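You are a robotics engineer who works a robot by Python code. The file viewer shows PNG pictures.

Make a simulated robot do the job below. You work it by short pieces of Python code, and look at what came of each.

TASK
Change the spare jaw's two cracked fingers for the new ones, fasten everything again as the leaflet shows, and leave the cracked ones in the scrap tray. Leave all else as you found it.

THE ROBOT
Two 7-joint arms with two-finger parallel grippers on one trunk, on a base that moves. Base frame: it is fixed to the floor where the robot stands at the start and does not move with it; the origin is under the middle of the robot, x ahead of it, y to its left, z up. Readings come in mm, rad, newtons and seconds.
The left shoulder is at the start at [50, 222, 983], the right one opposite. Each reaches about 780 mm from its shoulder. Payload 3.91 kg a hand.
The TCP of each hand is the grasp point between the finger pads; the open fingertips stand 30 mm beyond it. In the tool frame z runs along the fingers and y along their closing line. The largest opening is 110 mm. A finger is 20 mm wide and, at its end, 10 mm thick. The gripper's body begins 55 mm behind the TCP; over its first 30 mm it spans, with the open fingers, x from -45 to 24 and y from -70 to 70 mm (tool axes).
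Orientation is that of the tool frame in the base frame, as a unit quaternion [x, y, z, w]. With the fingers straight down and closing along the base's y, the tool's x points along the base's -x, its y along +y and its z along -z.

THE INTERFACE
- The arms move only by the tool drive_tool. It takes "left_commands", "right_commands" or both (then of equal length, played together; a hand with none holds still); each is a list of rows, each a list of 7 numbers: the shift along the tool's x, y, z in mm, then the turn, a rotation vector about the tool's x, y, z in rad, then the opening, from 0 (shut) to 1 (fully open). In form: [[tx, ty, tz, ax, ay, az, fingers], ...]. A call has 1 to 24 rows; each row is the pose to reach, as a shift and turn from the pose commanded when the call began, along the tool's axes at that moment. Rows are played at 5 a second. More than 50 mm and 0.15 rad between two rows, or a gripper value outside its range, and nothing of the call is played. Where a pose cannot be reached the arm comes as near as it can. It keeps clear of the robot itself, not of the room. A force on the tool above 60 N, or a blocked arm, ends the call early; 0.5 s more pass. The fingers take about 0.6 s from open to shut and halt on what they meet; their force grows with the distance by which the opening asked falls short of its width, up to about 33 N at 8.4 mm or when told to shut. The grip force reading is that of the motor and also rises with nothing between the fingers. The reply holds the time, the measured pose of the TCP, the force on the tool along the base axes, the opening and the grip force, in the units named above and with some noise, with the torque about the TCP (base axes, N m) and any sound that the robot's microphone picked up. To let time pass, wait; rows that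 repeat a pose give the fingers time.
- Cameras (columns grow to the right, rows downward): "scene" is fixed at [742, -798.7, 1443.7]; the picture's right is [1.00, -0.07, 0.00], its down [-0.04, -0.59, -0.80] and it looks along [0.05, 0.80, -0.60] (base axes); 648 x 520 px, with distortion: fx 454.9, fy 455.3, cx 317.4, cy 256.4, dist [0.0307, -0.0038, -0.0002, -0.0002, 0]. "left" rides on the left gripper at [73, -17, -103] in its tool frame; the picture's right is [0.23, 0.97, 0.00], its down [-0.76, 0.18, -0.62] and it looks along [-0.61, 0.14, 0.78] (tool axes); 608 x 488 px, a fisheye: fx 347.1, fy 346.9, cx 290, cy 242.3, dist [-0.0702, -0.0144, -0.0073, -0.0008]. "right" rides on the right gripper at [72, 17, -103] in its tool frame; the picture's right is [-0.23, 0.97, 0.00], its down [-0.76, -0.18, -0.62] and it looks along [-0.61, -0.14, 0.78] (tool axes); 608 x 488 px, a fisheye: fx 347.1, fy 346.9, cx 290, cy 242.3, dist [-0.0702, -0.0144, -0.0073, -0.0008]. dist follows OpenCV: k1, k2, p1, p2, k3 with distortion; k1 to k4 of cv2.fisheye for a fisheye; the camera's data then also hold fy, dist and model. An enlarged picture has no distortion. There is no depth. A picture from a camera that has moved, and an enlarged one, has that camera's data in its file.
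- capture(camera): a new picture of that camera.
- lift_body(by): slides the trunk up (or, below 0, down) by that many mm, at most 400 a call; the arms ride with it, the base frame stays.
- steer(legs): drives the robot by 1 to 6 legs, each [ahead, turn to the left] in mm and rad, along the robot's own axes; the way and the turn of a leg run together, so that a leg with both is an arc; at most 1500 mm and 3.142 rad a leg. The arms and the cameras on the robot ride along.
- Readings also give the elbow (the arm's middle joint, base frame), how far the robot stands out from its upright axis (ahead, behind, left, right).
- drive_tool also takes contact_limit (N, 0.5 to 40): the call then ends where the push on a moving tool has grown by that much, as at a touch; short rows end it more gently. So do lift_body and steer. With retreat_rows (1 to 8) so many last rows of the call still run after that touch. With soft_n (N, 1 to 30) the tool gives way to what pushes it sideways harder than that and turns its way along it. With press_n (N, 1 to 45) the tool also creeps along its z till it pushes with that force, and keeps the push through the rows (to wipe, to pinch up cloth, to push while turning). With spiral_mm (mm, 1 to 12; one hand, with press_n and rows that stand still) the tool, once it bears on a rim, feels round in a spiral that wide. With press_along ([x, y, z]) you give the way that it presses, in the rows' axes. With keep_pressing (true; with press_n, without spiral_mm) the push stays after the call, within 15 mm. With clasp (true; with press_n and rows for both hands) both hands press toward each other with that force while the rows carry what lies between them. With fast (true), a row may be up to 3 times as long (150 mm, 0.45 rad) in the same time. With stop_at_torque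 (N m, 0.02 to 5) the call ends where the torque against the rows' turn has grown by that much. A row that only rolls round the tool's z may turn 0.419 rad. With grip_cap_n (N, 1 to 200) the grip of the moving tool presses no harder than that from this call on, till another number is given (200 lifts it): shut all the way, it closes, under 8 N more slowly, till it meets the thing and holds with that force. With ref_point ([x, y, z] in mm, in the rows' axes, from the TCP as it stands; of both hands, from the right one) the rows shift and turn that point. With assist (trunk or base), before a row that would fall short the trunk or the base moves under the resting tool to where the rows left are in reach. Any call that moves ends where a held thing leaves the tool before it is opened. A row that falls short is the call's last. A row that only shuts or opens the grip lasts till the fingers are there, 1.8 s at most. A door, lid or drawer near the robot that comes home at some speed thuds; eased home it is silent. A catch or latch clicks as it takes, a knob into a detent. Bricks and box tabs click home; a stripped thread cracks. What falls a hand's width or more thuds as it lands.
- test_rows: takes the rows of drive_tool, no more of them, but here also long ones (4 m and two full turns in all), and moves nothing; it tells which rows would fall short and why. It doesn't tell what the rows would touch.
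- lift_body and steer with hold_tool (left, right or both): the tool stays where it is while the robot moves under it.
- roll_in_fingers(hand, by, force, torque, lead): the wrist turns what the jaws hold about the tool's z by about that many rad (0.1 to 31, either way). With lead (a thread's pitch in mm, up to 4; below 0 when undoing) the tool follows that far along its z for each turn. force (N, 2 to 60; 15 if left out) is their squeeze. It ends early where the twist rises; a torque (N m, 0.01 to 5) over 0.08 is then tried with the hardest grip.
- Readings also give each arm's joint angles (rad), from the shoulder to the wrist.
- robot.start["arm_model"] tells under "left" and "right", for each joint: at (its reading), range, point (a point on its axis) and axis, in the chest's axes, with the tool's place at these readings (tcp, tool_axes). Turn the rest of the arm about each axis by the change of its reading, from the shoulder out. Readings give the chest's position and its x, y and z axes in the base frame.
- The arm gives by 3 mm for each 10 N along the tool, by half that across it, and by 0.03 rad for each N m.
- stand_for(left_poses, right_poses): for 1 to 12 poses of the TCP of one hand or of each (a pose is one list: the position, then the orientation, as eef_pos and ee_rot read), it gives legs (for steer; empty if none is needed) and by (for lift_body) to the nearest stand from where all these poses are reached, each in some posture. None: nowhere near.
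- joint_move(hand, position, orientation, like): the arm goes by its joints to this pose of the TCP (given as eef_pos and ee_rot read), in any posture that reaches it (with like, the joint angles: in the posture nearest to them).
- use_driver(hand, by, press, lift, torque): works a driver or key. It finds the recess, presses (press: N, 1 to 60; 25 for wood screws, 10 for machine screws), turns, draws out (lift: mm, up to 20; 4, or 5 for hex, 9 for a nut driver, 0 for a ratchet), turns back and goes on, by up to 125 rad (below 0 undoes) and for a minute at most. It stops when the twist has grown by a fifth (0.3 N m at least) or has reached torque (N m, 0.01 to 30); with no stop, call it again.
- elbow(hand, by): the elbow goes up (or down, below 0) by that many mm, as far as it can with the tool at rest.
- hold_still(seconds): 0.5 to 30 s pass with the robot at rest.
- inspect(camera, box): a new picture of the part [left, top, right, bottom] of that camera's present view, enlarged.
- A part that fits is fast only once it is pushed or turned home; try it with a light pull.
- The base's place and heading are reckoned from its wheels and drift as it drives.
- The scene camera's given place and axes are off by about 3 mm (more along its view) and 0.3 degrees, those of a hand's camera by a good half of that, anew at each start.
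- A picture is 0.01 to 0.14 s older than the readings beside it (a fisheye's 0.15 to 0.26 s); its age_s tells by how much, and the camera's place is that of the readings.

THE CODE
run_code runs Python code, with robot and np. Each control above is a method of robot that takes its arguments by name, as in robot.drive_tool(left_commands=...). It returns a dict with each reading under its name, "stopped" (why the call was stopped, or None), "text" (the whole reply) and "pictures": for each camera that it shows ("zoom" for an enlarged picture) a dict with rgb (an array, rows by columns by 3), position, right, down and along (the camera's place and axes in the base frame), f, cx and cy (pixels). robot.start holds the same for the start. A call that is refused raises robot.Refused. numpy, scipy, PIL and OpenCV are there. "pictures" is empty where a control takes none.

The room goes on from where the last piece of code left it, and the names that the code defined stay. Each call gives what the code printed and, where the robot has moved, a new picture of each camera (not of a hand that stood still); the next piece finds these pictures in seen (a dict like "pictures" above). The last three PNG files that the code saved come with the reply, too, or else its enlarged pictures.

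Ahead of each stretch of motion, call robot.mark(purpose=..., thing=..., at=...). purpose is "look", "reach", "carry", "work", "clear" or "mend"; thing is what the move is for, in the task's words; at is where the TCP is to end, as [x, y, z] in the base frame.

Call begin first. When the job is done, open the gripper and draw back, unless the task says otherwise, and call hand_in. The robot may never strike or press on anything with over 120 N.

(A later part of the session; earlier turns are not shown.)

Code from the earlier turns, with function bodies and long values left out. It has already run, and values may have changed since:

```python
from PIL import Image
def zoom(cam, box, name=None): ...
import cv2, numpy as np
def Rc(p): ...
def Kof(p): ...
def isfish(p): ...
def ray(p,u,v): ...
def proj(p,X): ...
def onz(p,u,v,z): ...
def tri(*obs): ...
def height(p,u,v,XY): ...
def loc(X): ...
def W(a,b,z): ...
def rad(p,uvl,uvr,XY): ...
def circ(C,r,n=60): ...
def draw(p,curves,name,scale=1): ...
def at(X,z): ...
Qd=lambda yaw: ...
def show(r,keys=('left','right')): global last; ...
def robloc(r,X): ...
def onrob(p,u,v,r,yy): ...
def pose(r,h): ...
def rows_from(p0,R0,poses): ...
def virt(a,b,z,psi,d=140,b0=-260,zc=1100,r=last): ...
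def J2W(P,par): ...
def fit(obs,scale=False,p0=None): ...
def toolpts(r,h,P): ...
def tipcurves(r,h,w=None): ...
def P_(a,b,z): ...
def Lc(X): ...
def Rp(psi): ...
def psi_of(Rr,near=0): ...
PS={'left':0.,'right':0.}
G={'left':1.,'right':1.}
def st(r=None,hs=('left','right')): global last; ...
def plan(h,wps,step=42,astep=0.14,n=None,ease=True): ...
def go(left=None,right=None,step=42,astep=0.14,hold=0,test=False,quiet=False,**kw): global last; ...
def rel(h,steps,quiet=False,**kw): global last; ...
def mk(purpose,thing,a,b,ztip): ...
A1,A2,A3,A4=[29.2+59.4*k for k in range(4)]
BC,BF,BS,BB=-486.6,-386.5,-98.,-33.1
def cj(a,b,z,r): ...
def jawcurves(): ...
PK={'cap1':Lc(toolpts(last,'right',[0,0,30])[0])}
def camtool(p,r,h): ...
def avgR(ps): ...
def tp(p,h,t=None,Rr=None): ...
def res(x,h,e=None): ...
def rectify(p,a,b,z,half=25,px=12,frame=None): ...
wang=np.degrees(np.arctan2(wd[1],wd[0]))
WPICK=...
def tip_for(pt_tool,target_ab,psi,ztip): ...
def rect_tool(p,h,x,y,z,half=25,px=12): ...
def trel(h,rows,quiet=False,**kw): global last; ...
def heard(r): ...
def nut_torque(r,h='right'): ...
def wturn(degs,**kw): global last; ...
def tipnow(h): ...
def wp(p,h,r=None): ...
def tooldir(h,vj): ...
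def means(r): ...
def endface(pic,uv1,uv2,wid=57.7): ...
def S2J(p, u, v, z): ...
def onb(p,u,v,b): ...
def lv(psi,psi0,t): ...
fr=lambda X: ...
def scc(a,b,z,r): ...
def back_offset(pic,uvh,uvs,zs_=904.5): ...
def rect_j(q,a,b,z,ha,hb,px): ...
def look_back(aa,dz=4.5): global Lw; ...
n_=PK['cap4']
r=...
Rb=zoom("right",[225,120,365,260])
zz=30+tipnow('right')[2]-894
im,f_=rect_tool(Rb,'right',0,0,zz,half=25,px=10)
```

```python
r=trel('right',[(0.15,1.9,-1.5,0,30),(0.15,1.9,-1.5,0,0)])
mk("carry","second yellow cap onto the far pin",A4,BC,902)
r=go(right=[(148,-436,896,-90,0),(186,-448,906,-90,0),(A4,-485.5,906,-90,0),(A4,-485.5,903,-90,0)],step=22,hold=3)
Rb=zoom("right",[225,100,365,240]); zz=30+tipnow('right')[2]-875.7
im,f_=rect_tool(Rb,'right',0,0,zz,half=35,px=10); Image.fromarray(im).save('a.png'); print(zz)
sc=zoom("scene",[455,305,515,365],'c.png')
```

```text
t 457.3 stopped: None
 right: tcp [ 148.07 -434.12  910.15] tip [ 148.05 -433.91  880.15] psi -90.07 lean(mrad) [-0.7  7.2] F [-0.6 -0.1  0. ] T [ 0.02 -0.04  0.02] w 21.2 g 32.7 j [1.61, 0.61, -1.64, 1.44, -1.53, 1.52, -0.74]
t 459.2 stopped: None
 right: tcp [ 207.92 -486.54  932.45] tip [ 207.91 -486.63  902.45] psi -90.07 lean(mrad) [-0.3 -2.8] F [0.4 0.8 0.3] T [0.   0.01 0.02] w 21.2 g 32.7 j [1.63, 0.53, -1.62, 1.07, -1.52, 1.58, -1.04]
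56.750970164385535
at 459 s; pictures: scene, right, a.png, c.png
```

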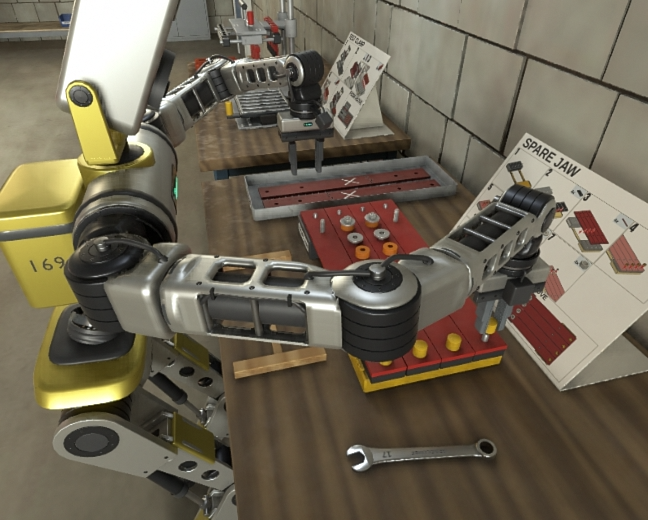

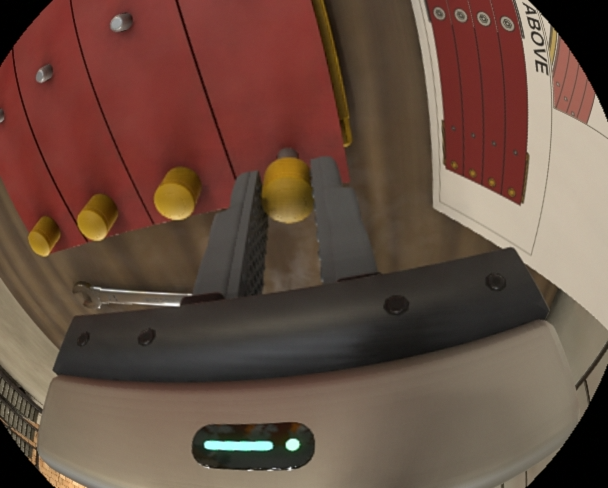

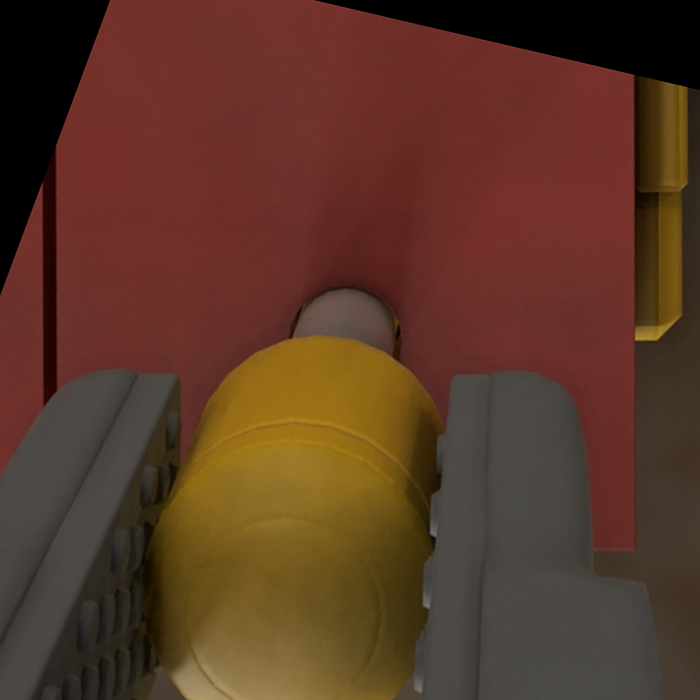

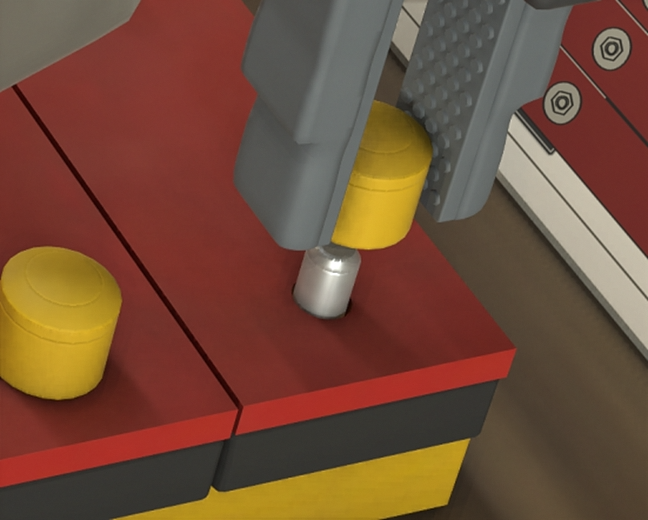

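```python
mk("work","second yellow cap, pressing home",A4,BC,880)
r=trel('right',[(0.6,-0.3,z,0,0) for z in (4,7,9,11,13,14)],contact_limit=4)
r=trel('right',[(0,0,0,0,0)]*11,press_n=30); means(r)
mk("work","second yellow cap, light pull",A4,BC,880)
r=trel('right',[(0,0,0,0,0)]*10,press_n=5,press_along=[0,0,-1]); means(r)
sc=zoom("scene",[440,305,515,365],'c.png')
```

```text
t 460.8 stopped: None
 right: tcp [ 207.21 -486.51  919.55] tip [ 207.2  -486.6   889.55] psi -90.07 lean(mrad) [-0.3 -2.8] F [-0.  -0.2  0.5] T [ 0.04 -0.01  0.01] w 21.2 g 32.9 j [1.61, 0.53, -1.63, 1.08, -1.52, 1.56, -1.03]
t 463.2 stopped: None
 right: tcp [ 206.95 -486.26  906.75] tip [ 207.24 -486.33  876.75] psi -90.07 lean(mrad) [ 9.7 -2.3] F [-1.4 -2.9 28.8] T [-0.08  0.11  0.  ] w 21.1 g 33.0 j [1.58, 0.53, -1.63, 1.07, -1.54, 1.52, -1.03]
heard: snap
['left_mean force: [0.02, 0.06, -0.2]', 'right_mean force: [-0.59, -2.53, 19.97]', 'heard: snap']
t 465.4 stopped: None
 right: tcp [ 207.25 -486.32  906.85] tip [ 207.29 -486.36  876.85] psi -90.07 lean(mrad) [ 1.3 -1.5] F [ 1.3  0.1 -3.8] T [ 0.01 -0.02  0.06] w 21.2 g 33.0 j [1.59, 0.53, -1.63, 1.08, -1.54, 1.53, -1.03]
['left_mean force: [-0.02, 0.07, -0.08]', 'right_mean force: [0.53, -0.02, -0.75]']
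at 465 s; pictures: scene, right, c.png
```

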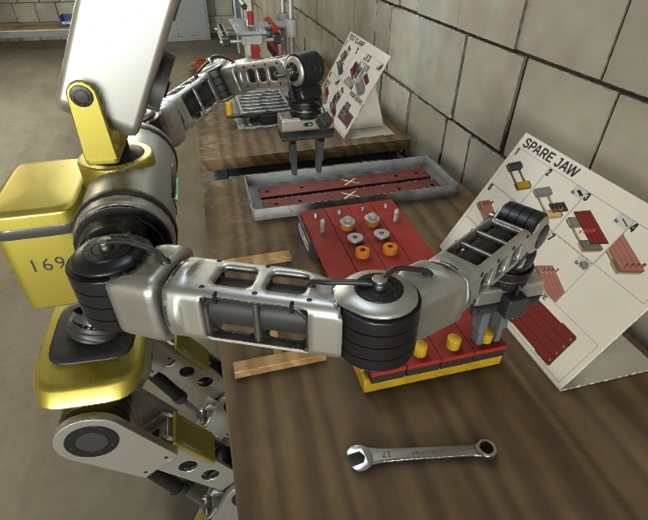

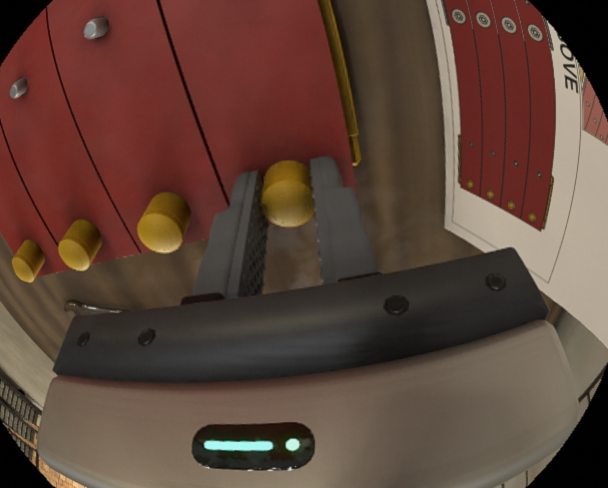

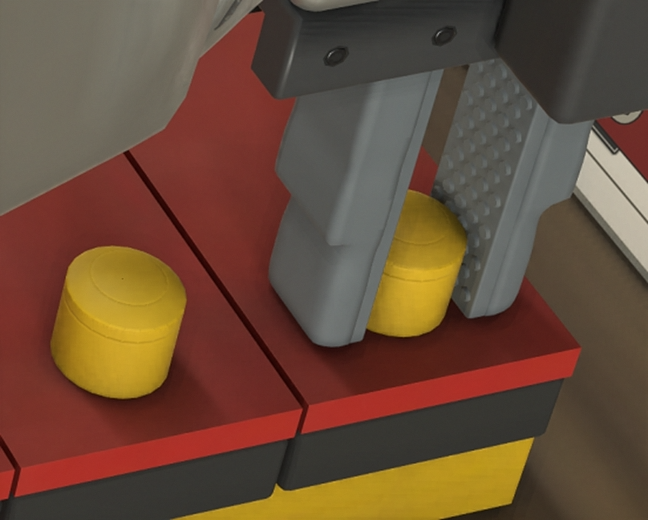

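```python
mk("clear","second yellow cap",A4,BC,903)
r=rel('right',[(0,0,0,36)],quiet=True)
n_=PK['sp1']; wp_=WPICK[0]
mk("reach","near orange spacer",n_[0],n_[1],880)
wr=[(207,-486,903,-90,38),(130,-560,925,-50,40),(wp_[0]+1,wp_[1]+2,850,wang,40)]
wl=[(55,-130,950,90,42),(n_[0],n_[1],903,90,42),(n_[0],n_[1],880.5,90,40)]
r=go(left=wl,right=wr,step=35,hold=3)
Ln=zoom("left",[225,115,365,255]); zz=30+tipnow('left')[2]-890.3
im,f_=rect_tool(Ln,'left',0,0,zz,half=25,px=10); Image.fromarray(im).save('a.png'); print(zz)
sc=zoom("scene",[360,310,515,385],'c.png')
```

```text
t 469.5 stopped: None
 left: tcp [  88.86 -208.36  911.35] tip [  88.69 -208.34  881.35] psi 89.84 lean(mrad) [-5.6  0.5] F [ 0.2 -0.   0.2] T [-0.04  0.03  0.01] w 39.9 g 0.1 j [1.56, 0.38, -1.56, 1.6, -1.57, 1.58, -0.35]
 right: tcp [  43.03 -618.42  882.35] tip [  42.96 -618.47  852.35] psi -10.55 lean(mrad) [-2.3 -1.6] F [ 0.   0.7 -0.3] T [ 0.03  0.   -0.01] w 39.2 g 0.0 j [1.57, 1.26, -1.67, 1.84, -1.6, 1.48, -2.38]
21.051329568709434
at 470 s; pictures: scene, right, left, a.png, c.png
```

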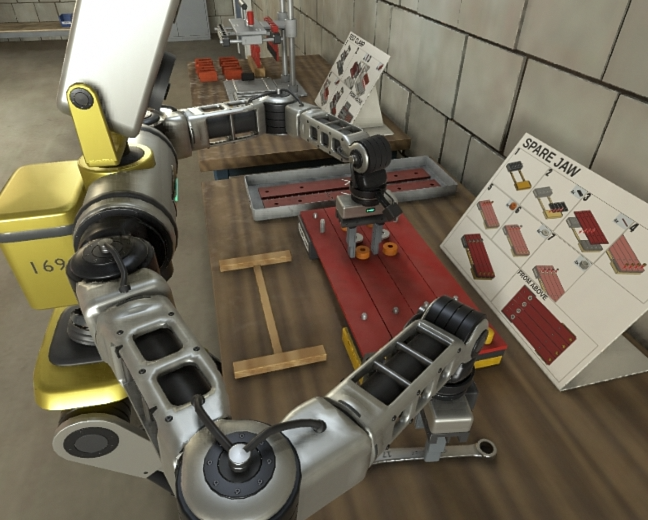

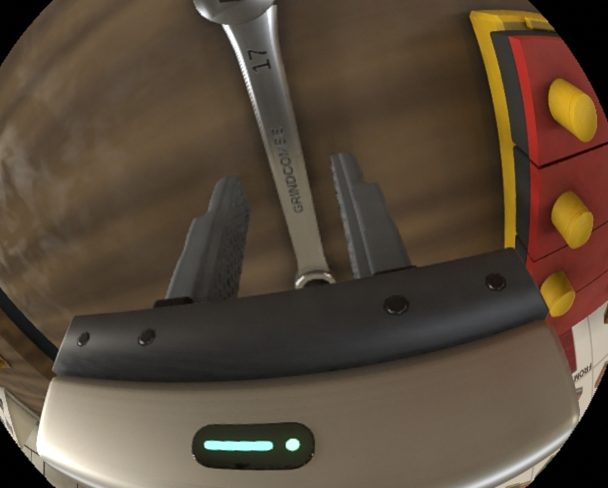

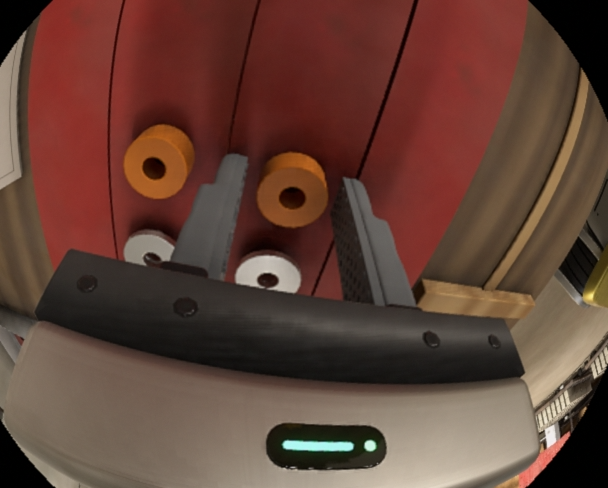

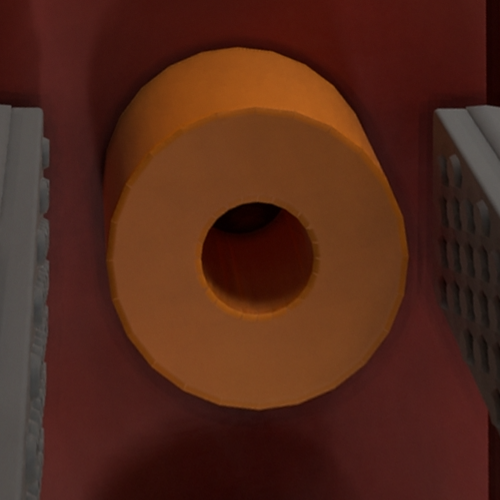

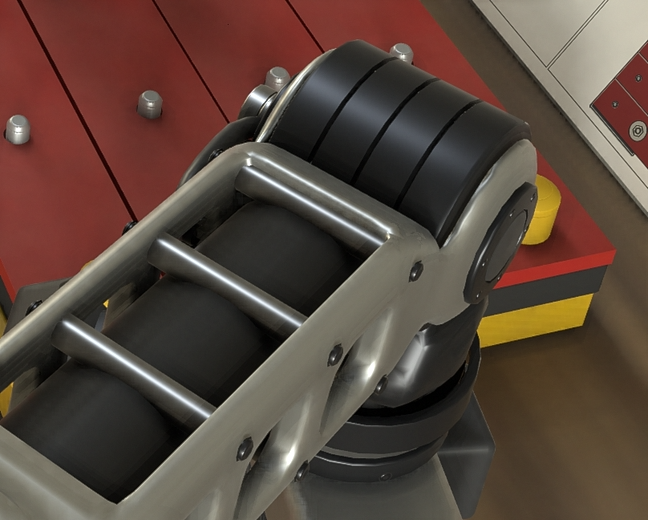

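```python
r=trel('left',[(-0.8,0.85,0,0,0)],grip_cap_n=18)
mk("carry","near orange spacer onto the near stud",A1,BS,914)
r=go(left=[(87,-205,900,90,0),(60,-160,917,90,0),(A1,-98.5,918,90,0),(A1,-98.5,914,90,0)],step=25,hold=3)
def look_stud(half=35,px=10):
    global Ln
    Ln=zoom("left",[215,85,375,245]); zz=30+tipnow('left')[2]-875.7
    im,f_=rect_tool(Ln,'left',0,0,zz,half=half,px=px); Image.fromarray(im).save('a.png'); print(zz)
look_stud()
sc=zoom("scene",[296,195,350,245],'c.png')
```

```text
t 470.5 stopped: None
 left: tcp [  87.33 -208.37  910.85] tip [  87.16 -208.35  880.85] psi 89.84 lean(mrad) [-5.6  0.5] F [0.5 0.5 0. ] T [ 0.01 -0.04  0.01] w 29.4 g 15.3 j [1.56, 0.39, -1.56, 1.61, -1.58, 1.58, -0.35]
t 472.6 stopped: None
 left: tcp [ 27.66 -97.85 943.85] tip [ 27.78 -97.91 913.85] psi 89.77 lean(mrad) [ 4.1 -1.8] F [ 0.4  0.3 -0.3] T [ 0.02 -0.    0.01] w 29.4 g 15.7 j [1.6, 0.81, -1.49, 2.01, -1.51, 1.65, -0.36]
68.15115025183457
at 473 s; pictures: scene, left, a.png, c.png
```

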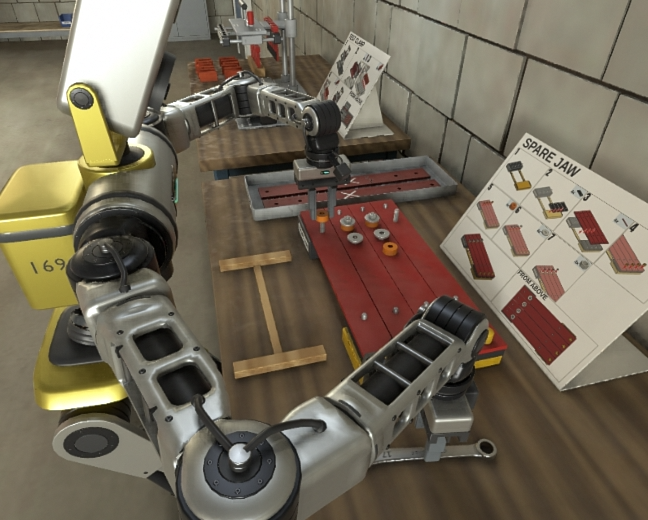

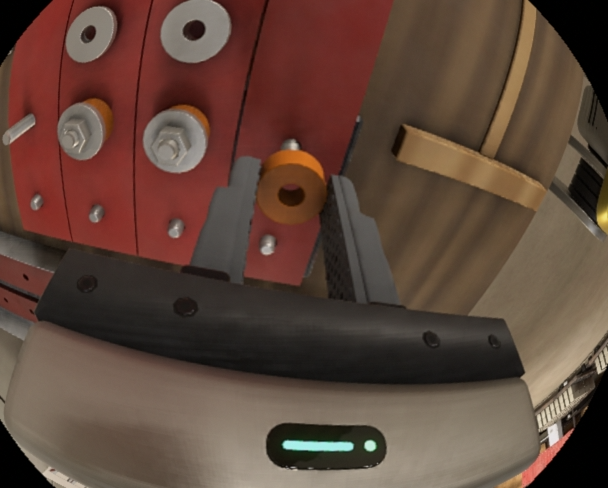

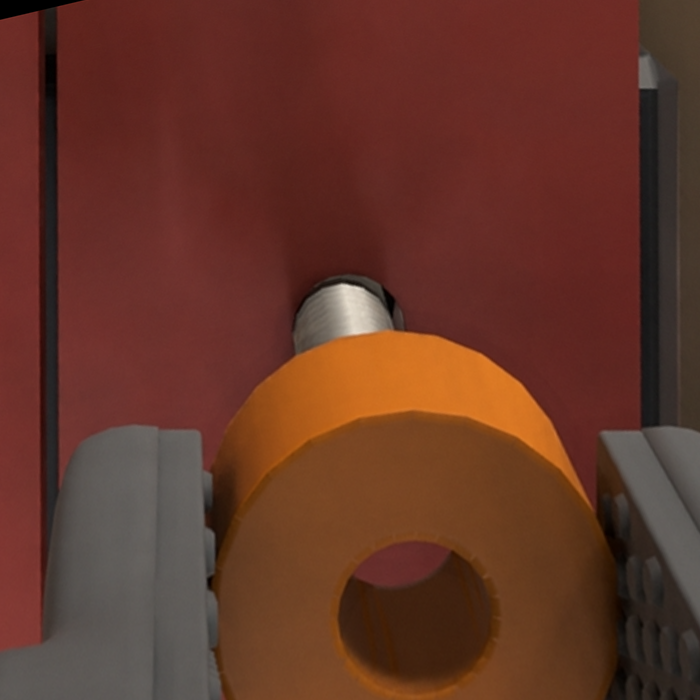

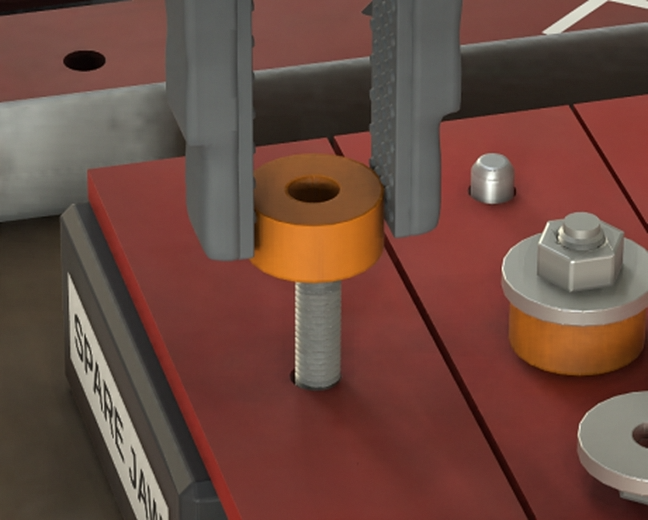

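```python
r=trel('left',[(1.7,-0.7,z,0,0) for z in (0.5,2,4,6,9,13,18,23,28,31,33,35,37)],contact_limit=4)
sc=zoom("scene",[296,195,350,245],'c.png')
```

```text
t 475.7 stopped: stopped in row 13 (left hand): the force on the tool changed by as much as was asked; the commanded pose now lies on the row's line, as far along as the tool got
 left: tcp [ 28.49 -98.32 911.15] tip [ 28.61 -98.37 881.15] psi 89.77 lean(mrad) [ 4.1 -1.8] F [0.  0.  0.2] T [-0.    0.03  0.  ] w 29.4 g 15.4 j [1.54, 0.81, -1.53, 2.02, -1.59, 1.59, -0.36]
at 476 s; pictures: scene, left, c.png
```

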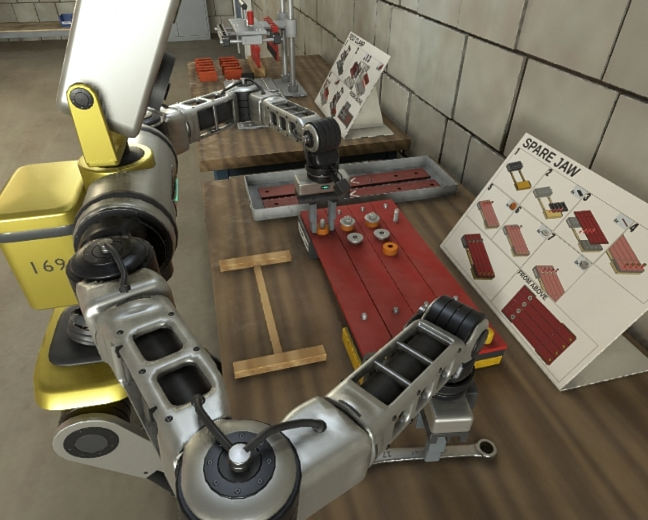

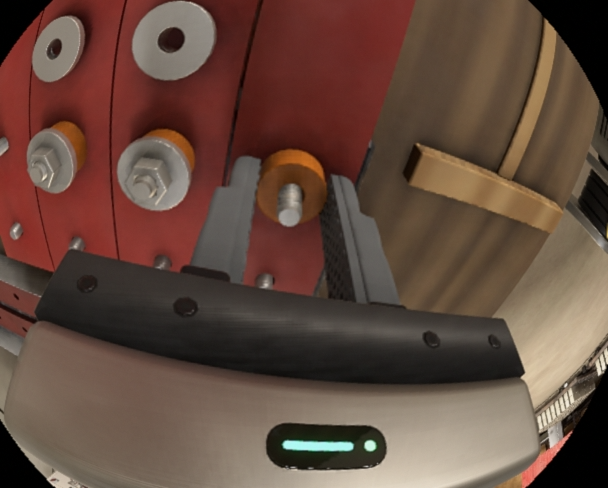

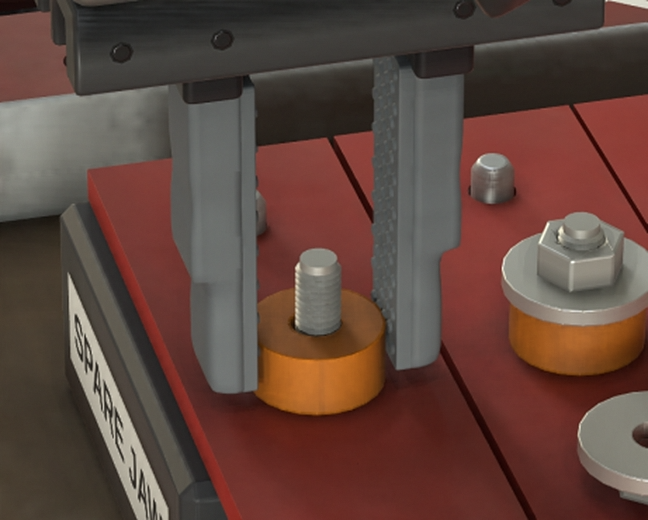

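```python
mk("clear","near orange spacer",A1,BS,910)
r=rel('left',[(0,0,0,41)],quiet=True)
n_=PK['sp4']
mk("reach","far orange spacer",n_[0],n_[1],880)
r=go(left=[(28.6,-99,909,90,42),(85,-160,917,90,42),(n_[0],n_[1],903,90,42),(n_[0],n_[1],880.5,90,40)],step=30,hold=3)
Ln=zoom("left",[225,115,365,255]); zz=30+tipnow('left')[2]-890.3
im,f_=rect_tool(Ln,'left',0,0,zz,half=25,px=10); Image.fromarray(im).save('a.png'); print(zz)
```

```text
t 478.7 stopped: None
 left: tcp [ 145.58 -209.89  909.55] tip [ 145.35 -210.    879.55] psi 89.77 lean(mrad) [-7.4 -3.5] F [ 0.5 -0.3 -0.4] T [-0.02  0.   -0.04] w 40.0 g 0.1 j [1.55, 0.28, -1.53, 1.29, -1.6, 1.6, -0.56]
19.25187046501776
at 479 s; pictures: scene, left, a.png
```

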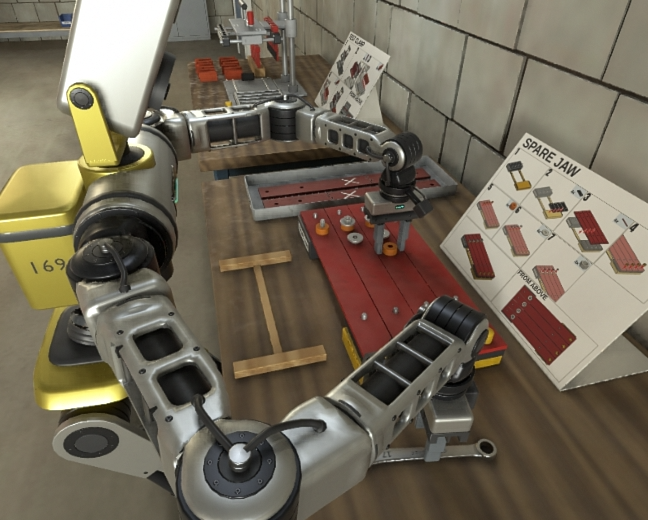

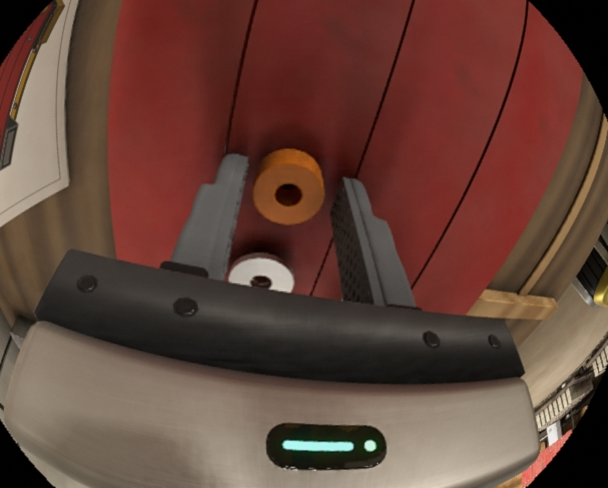

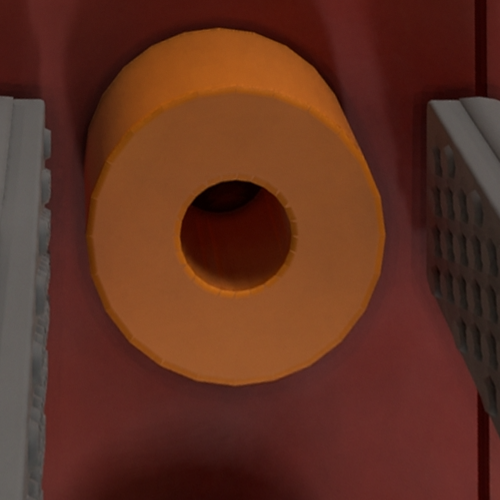

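```python
r=trel('left',[(1.2,-1.35,-0.5,0,36),(1.2,-1.35,-0.5,0,0)])
mk("carry","far orange spacer onto the far stud",206.3,BS,914)
r=go(left=[(148,-208,900,90,0),(178,-160,917,90,0),(206.3,-98.3,918,90,0),(206.3,-98.3,913.5,90,0)],step=25,hold=3)
look_stud()
im,f_=rect_tool(Ln,'left',0,0,20,half=25,px=10); Image.fromarray(im).save('b.png')
```

```text
t 479.8 stopped: None
 left: tcp [ 147.11 -212.53  909.15] tip [ 146.89 -212.63  879.15] psi 89.77 lean(mrad) [-7.4 -3.5] F [-0.4 -0.2 -0.6] T [ 0.01  0.04 -0.01] w 29.0 g 16.0 j [1.55, 0.27, -1.53, 1.28, -1.6, 1.6, -0.56]
t 482.1 stopped: None
 left: tcp [206.25 -97.66 947.15] tip [206.39 -97.46 917.15] psi 90.25 lean(mrad) [4.9 6.7] F [-0.1  0.1  0.3] T [-0.01  0.02  0.03] w 29.0 g 15.8 j [1.61, 0.42, -1.51, 1.08, -1.58, 1.66, -0.9]
71.45186965121707
at 482 s; pictures: scene, left, a.png, b.png
```

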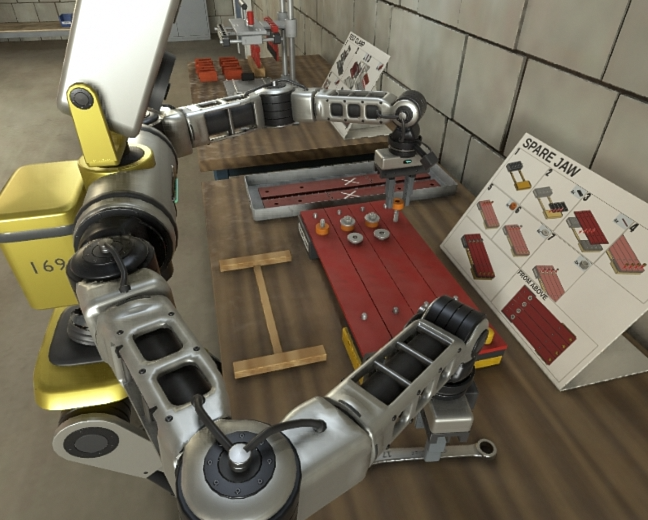

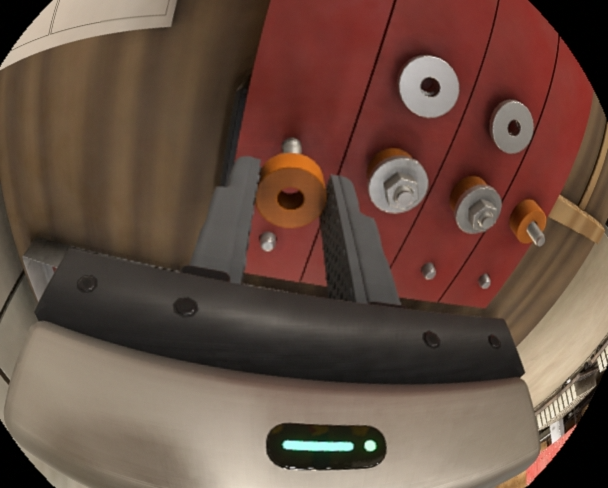

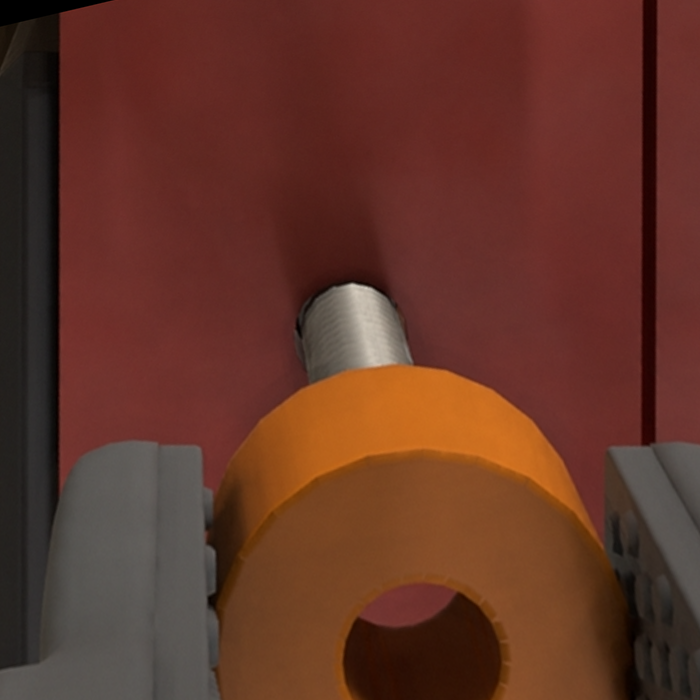

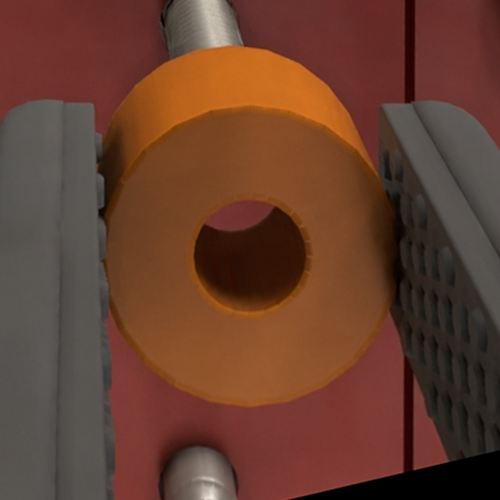

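```python
r=trel('left',[(2.4,0.2,z,0,0) for z in (1,4,6,8,10,13,17,22,27,32,35,37,39,41)],contact_limit=4)
sc=zoom("scene",[370,185,424,235],'c.png')
if tipnow('left')[2]<884:
    mk("clear","far orange spacer",206.3,BS,910)
    r=rel('left',[(0,0,0,41)],quiet=True)
    n_=PK['washer1']
    mk("reach","near washer",n_[0],n_[1],883)
    r=go(left=[(206,-99,909,90,42),(150,-135,918,90,44),(n_[0],n_[1],902,90,44),(n_[0],n_[1],883,90,44)],step=30,hold=3)
    Ln=zoom("left",[225,110,365,250]); zz=30+tipnow('left')[2]-886.8
    im,f_=rect_tool(Ln,'left',0,0,zz,half=25,px=10); Image.fromarray(im).save('a.png'); print(zz)
```

```text
t 485.4 stopped: stopped in row 14 (left hand): the force on the tool changed by as much as was asked; the commanded pose now lies on the row's line, as far along as the tool got
 left: tcp [206.34 -98.8  909.85] tip [206.48 -98.6  879.85] psi 90.25 lean(mrad) [4.9 6.7] F [-0.5 -0.  -0.8] T [-0.02  0.02 -0.01] w 29.0 g 16.4 j [1.55, 0.42, -1.53, 1.09, -1.61, 1.59, -0.89]
t 488.3 stopped: None
 left: tcp [  86.48 -156.19  912.45] tip [  86.57 -156.2   882.45] psi 89.77 lean(mrad) [ 2.8 -0.3] F [ 0.  -0.4 -0.2] T [ 0.    0.02 -0.02] w 43.1 g 0.0 j [1.53, 0.55, -1.51, 1.7, -1.6, 1.61, -0.42]
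25.650970195837317
at 488 s; pictures: scene, left, c.png, a.png
```

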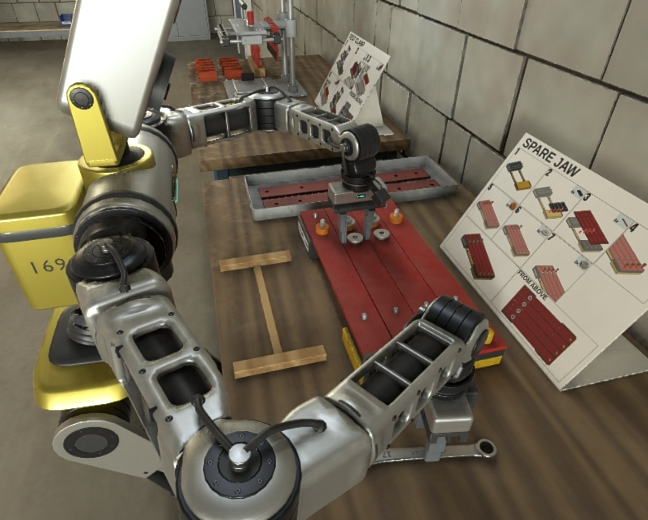

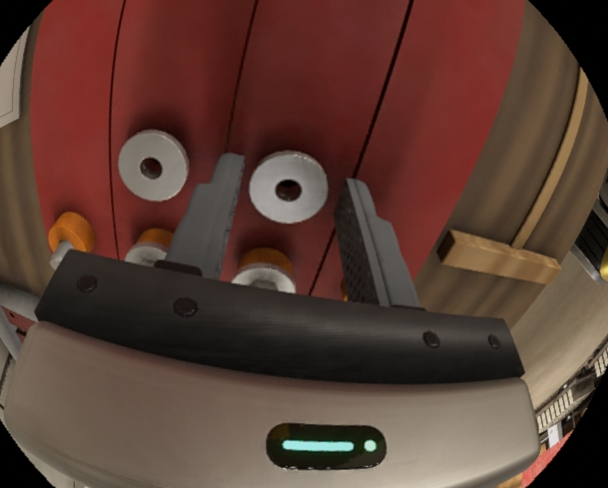

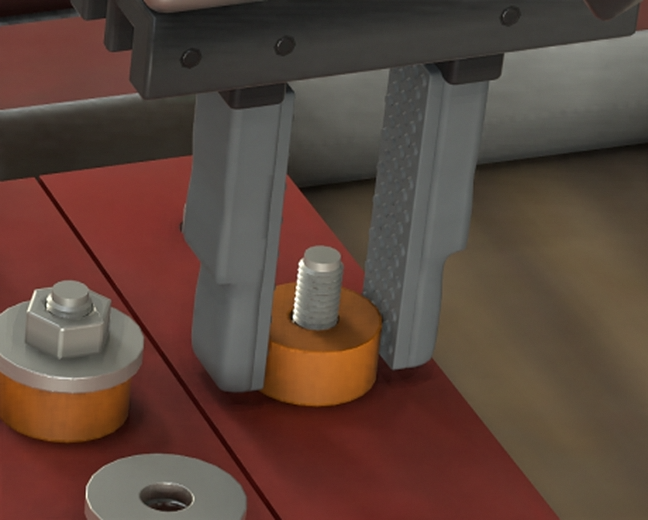

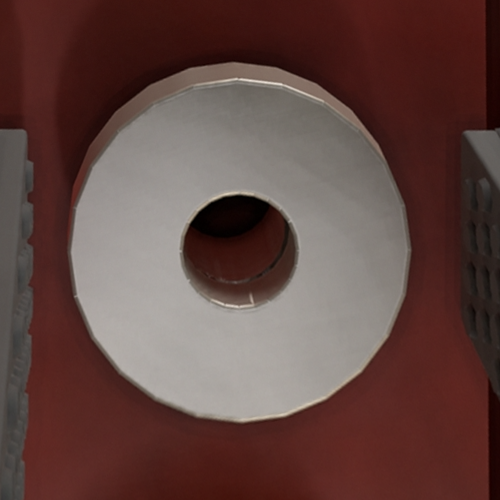

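```python
r=trel('left',[(0.2,-1.0,0,0,0)])
mk("carry","near washer onto the near stud",A1,BS,906)
r=go(left=[(86,-155,900,90,0),(52,-138,912,90,0),(28.7,-98.6,911,90,0),(28.7,-98.6,906.5,90,0)],step=22,hold=3)
def look_washer():
    global Ln
    Ln=zoom("left",[225,100,365,240]); zz=30+tipnow('left')[2]-904.5
    im,f_=rect_tool(Ln,'left',0,0,24.9,half=25,px=10); im2,f_=rect_tool(Ln,'left',0,0,zz,half=25,px=10); im3,f_=rect_tool(Ln,'left',0,0,zz+14,half=25,px=10)
    Image.fromarray(np.hstack([im,im2,im3])).save('a.png'); print(zz)
look_washer()
sc=zoom("scene",[296,195,350,245],'c.png')
```

```text
t 489.3 stopped: None
 left: tcp [  87.74 -156.53  911.85] tip [  87.82 -156.54  881.85] psi 89.77 lean(mrad) [ 2.8 -0.3] F [ 0.5 -0.2  0.5] T [0.   0.   0.03] w 33.1 g 15.4 j [1.53, 0.55, -1.51, 1.7, -1.6, 1.61, -0.42]
t 491.2 stopped: None
 left: tcp [ 29.29 -98.37 939.75] tip [ 29.16 -98.4  909.75] psi 90.18 lean(mrad) [-4.4 -1. ] F [ 0.2  0.6 -0.8] T [-0.   -0.01 -0.02] w 33.1 g 15.4 j [1.56, 0.8, -1.46, 2.0, -1.53, 1.67, -0.35]
35.25115047564145
at 491 s; pictures: scene, left, a.png, c.png
```

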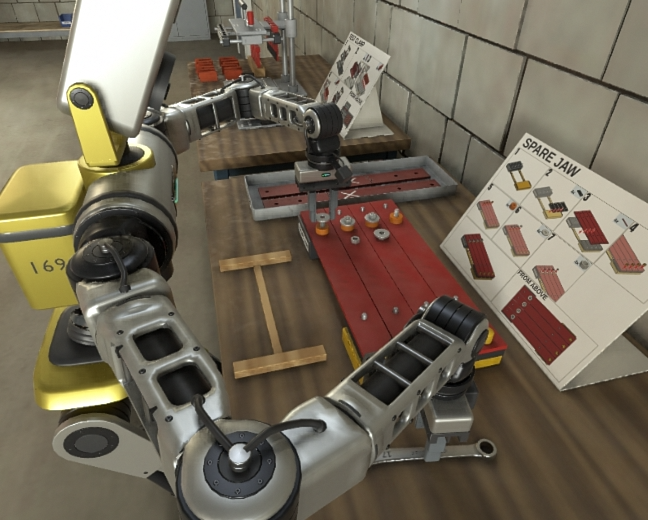

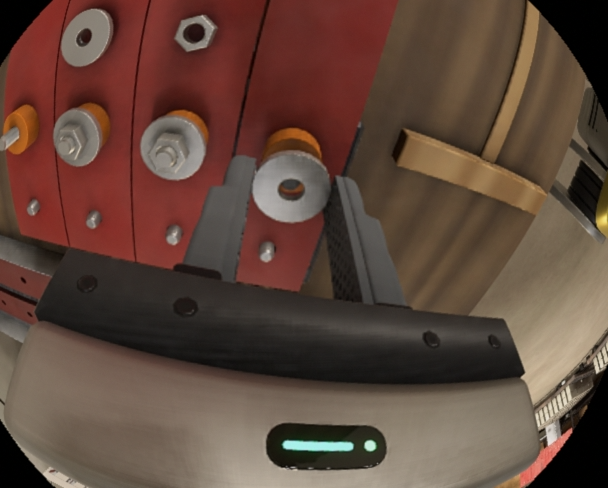

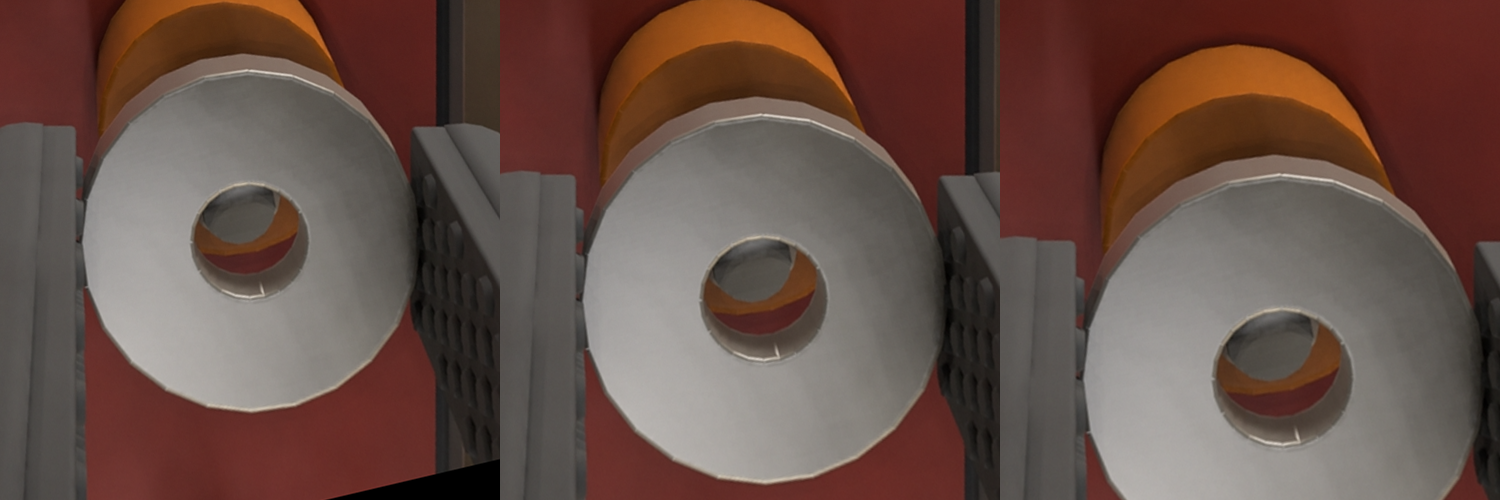

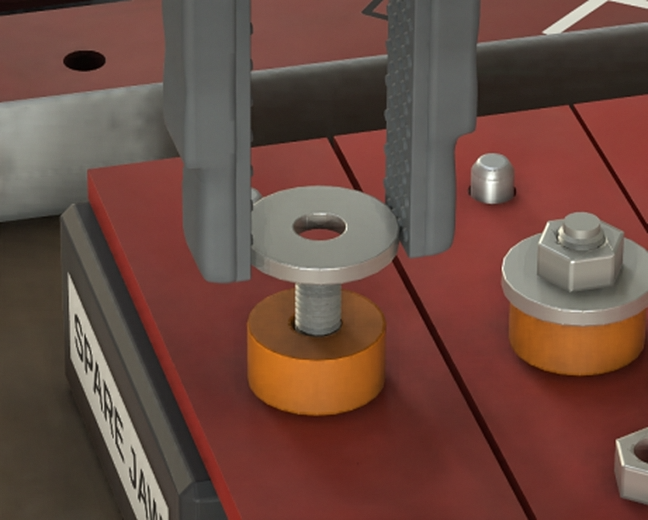

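```python
r=trel('left',[(-1.3,0.2,z,0,0) for z in (1,3,5,7,9,12,15,18,20,22,24)],contact_limit=3)
sc=zoom("scene",[296,195,350,245],'c.png')
```

```text
t 493.2 stopped: stopped in row 7 (left hand): the force on the tool changed by as much as was asked; the commanded pose now lies on the row's line, as far along as the tool got
 left: tcp [ 29.04 -97.   927.65] tip [ 28.95 -97.07 897.65] psi 90.18 lean(mrad) [-3.1 -2.6] F [ 0.3 -0.4 -0.2] T [-0.03 -0.    0.02] w 33.1 g 15.6 j [1.54, 0.81, -1.47, 2.01, -1.56, 1.65, -0.36]
at 493 s; pictures: scene, left, c.png
```

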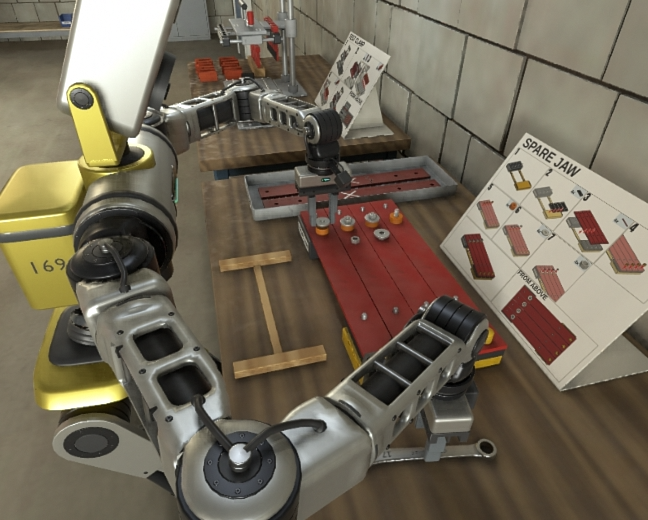

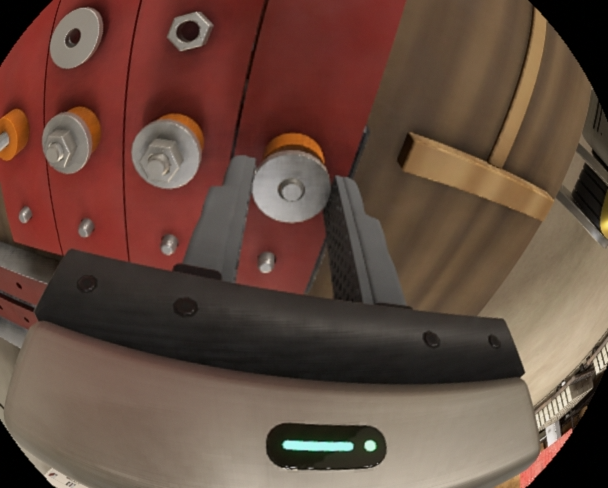

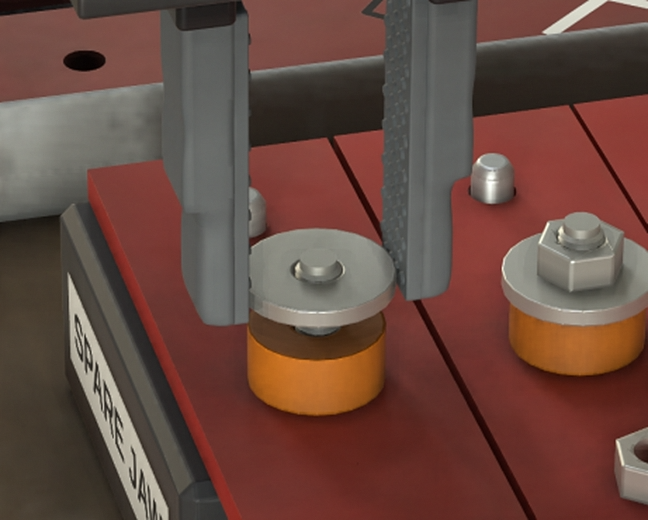

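```python
r=trel('left',[(0,0,z,0,0) for z in (2,4,6,8,10,12,14)],contact_limit=6)
sc=zoom("scene",[296,195,350,245],'c.png')
if tipnow('left')[2]<891:
    mk("clear","near washer",A1,BS,910)
    r=rel('left',[(0,0,0,44)],quiet=True)
    n_=PK['washer4']
    mk("reach","far washer",n_[0],n_[1],883)
    r=go(left=[(29,-98,909,90,44),(85,-135,918,90,44),(n_[0],n_[1]-1,902,90,44),(n_[0],n_[1]-1,883,90,44)],step=30,hold=3)
    Ln=zoom("left",[225,110,365,250]); zz=30+tipnow('left')[2]-887.3
    im,f_=rect_tool(Ln,'left',0,0,zz,half=25,px=10); Image.fromarray(im).save('a.png'); print(zz)
    sc=zoom("scene",[296,195,350,245],'b.png')
```

```text
t 495.1 stopped: stopped in row 7 (left hand): the force on the tool changed by as much as was asked; the commanded pose now lies on the row's line, as far along as the tool got
 left: tcp [ 28.5  -98.22 918.35] tip [ 28.58 -98.31 888.35] psi 90.25 lean(mrad) [ 2.6 -3.1] F [-1.3 -0.5  1. ] T [-0.01  0.01 -0.01] w 33.1 g 15.8 j [1.52, 0.81, -1.48, 2.01, -1.58, 1.63, -0.36]
t 497.7 stopped: None
 left: tcp [ 148.96 -155.77  913.25] tip [ 148.86 -155.55  883.25] psi 89.84 lean(mrad) [-3.5  7.4] F [-0.3  0.8  0.2] T [ 0.    0.   -0.02] w 44.4 g 0.1 j [1.53, 0.42, -1.49, 1.38, -1.62, 1.63, -0.62]
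25.951868896706628
at 498 s; pictures: scene, left, c.png, a.png, b.png
```

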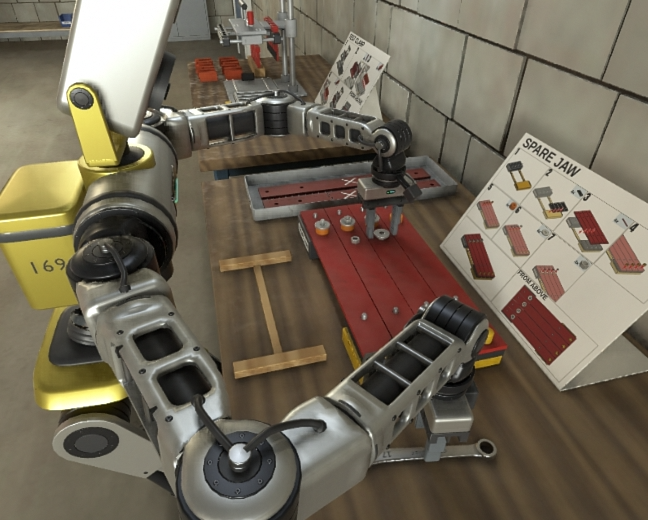

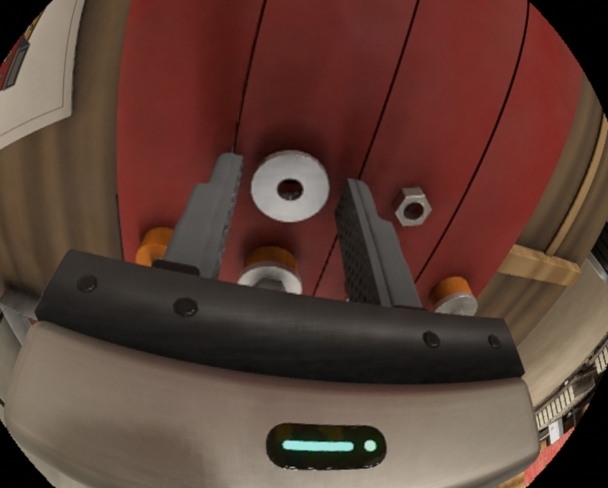

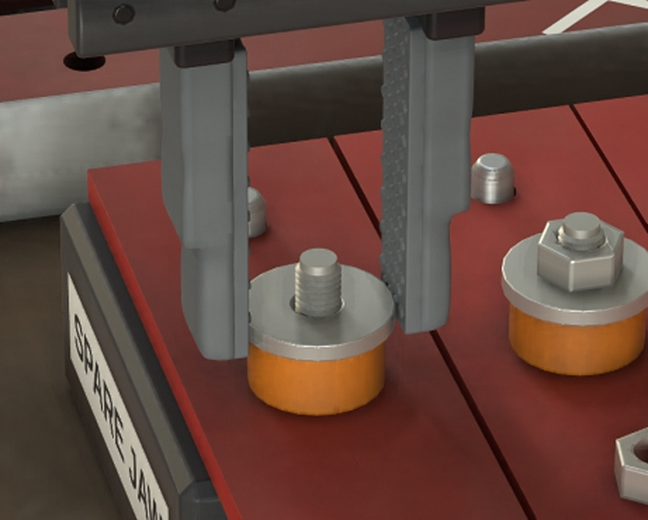

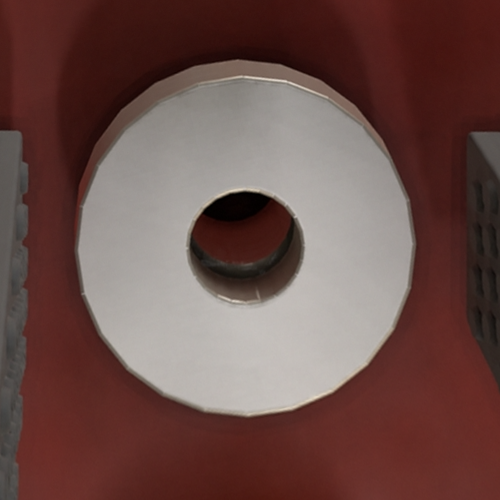

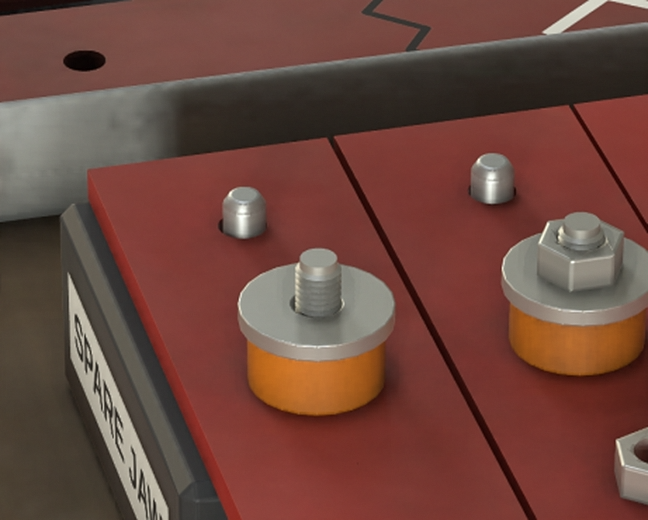

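```python
print(G,PS,PK)
print(tipnow('left'),tipnow('right'))
```

```text
{'left': 0.4, 'right': 0.36363636363636365} {'left': np.float64(89.83896197470507), 'right': np.float64(-10.554676443600096)} {'cap1': array([  87.854, -435.784,  876.851]), 'cap4': array([ 148.143, -434.589,  876.651]), 'nut1': array([  87.246, -156.828,  876.651]), 'washer1': array([  87.779, -155.564,  884.051]), 'sp1': array([  87.063, -207.113,  879.751]), 'nut4': array([ 149.136, -157.536,  876.251]), 'washer4': array([ 148.411, -155.464,  883.451]), 'sp4': array([ 146.877, -209.688,  881.551])}
[ 148.857 -155.55   883.252] [  43.332 -618.439  852.651]
at 498 s; pictures: none, as the robot has not moved
```

```python
mk('reach','far washer',148.9,-155.6,883.3)
r=trel('left',[(0.2,-0.4,0,0,0)]*2)
print(r['left_width'])
if 17<r['left_width']<32:
    mk('carry','far washer',206.3,-98.5,906.5)
    r=go(left=[(149.5,-155,897,90,0),(178,-138,913,90,0),(203,-102,912,90,0),(206.3,-98.5,906.8,90,0)],hold=3)
    look_washer()
```

```text
t 498.9 stopped: None
 left: tcp [ 148.98 -155.67  913.35] tip [ 148.88 -155.45  883.35] psi 89.84 lean(mrad) [-3.5  7.4] F [ 0.1  0.5 -1.1] T [0.01 0.01 0.  ] w 33.2 g 15.6 j [1.53, 0.42, -1.49, 1.38, -1.62, 1.63, -0.62]
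33.2
at 499 s; pictures: scene, left
```

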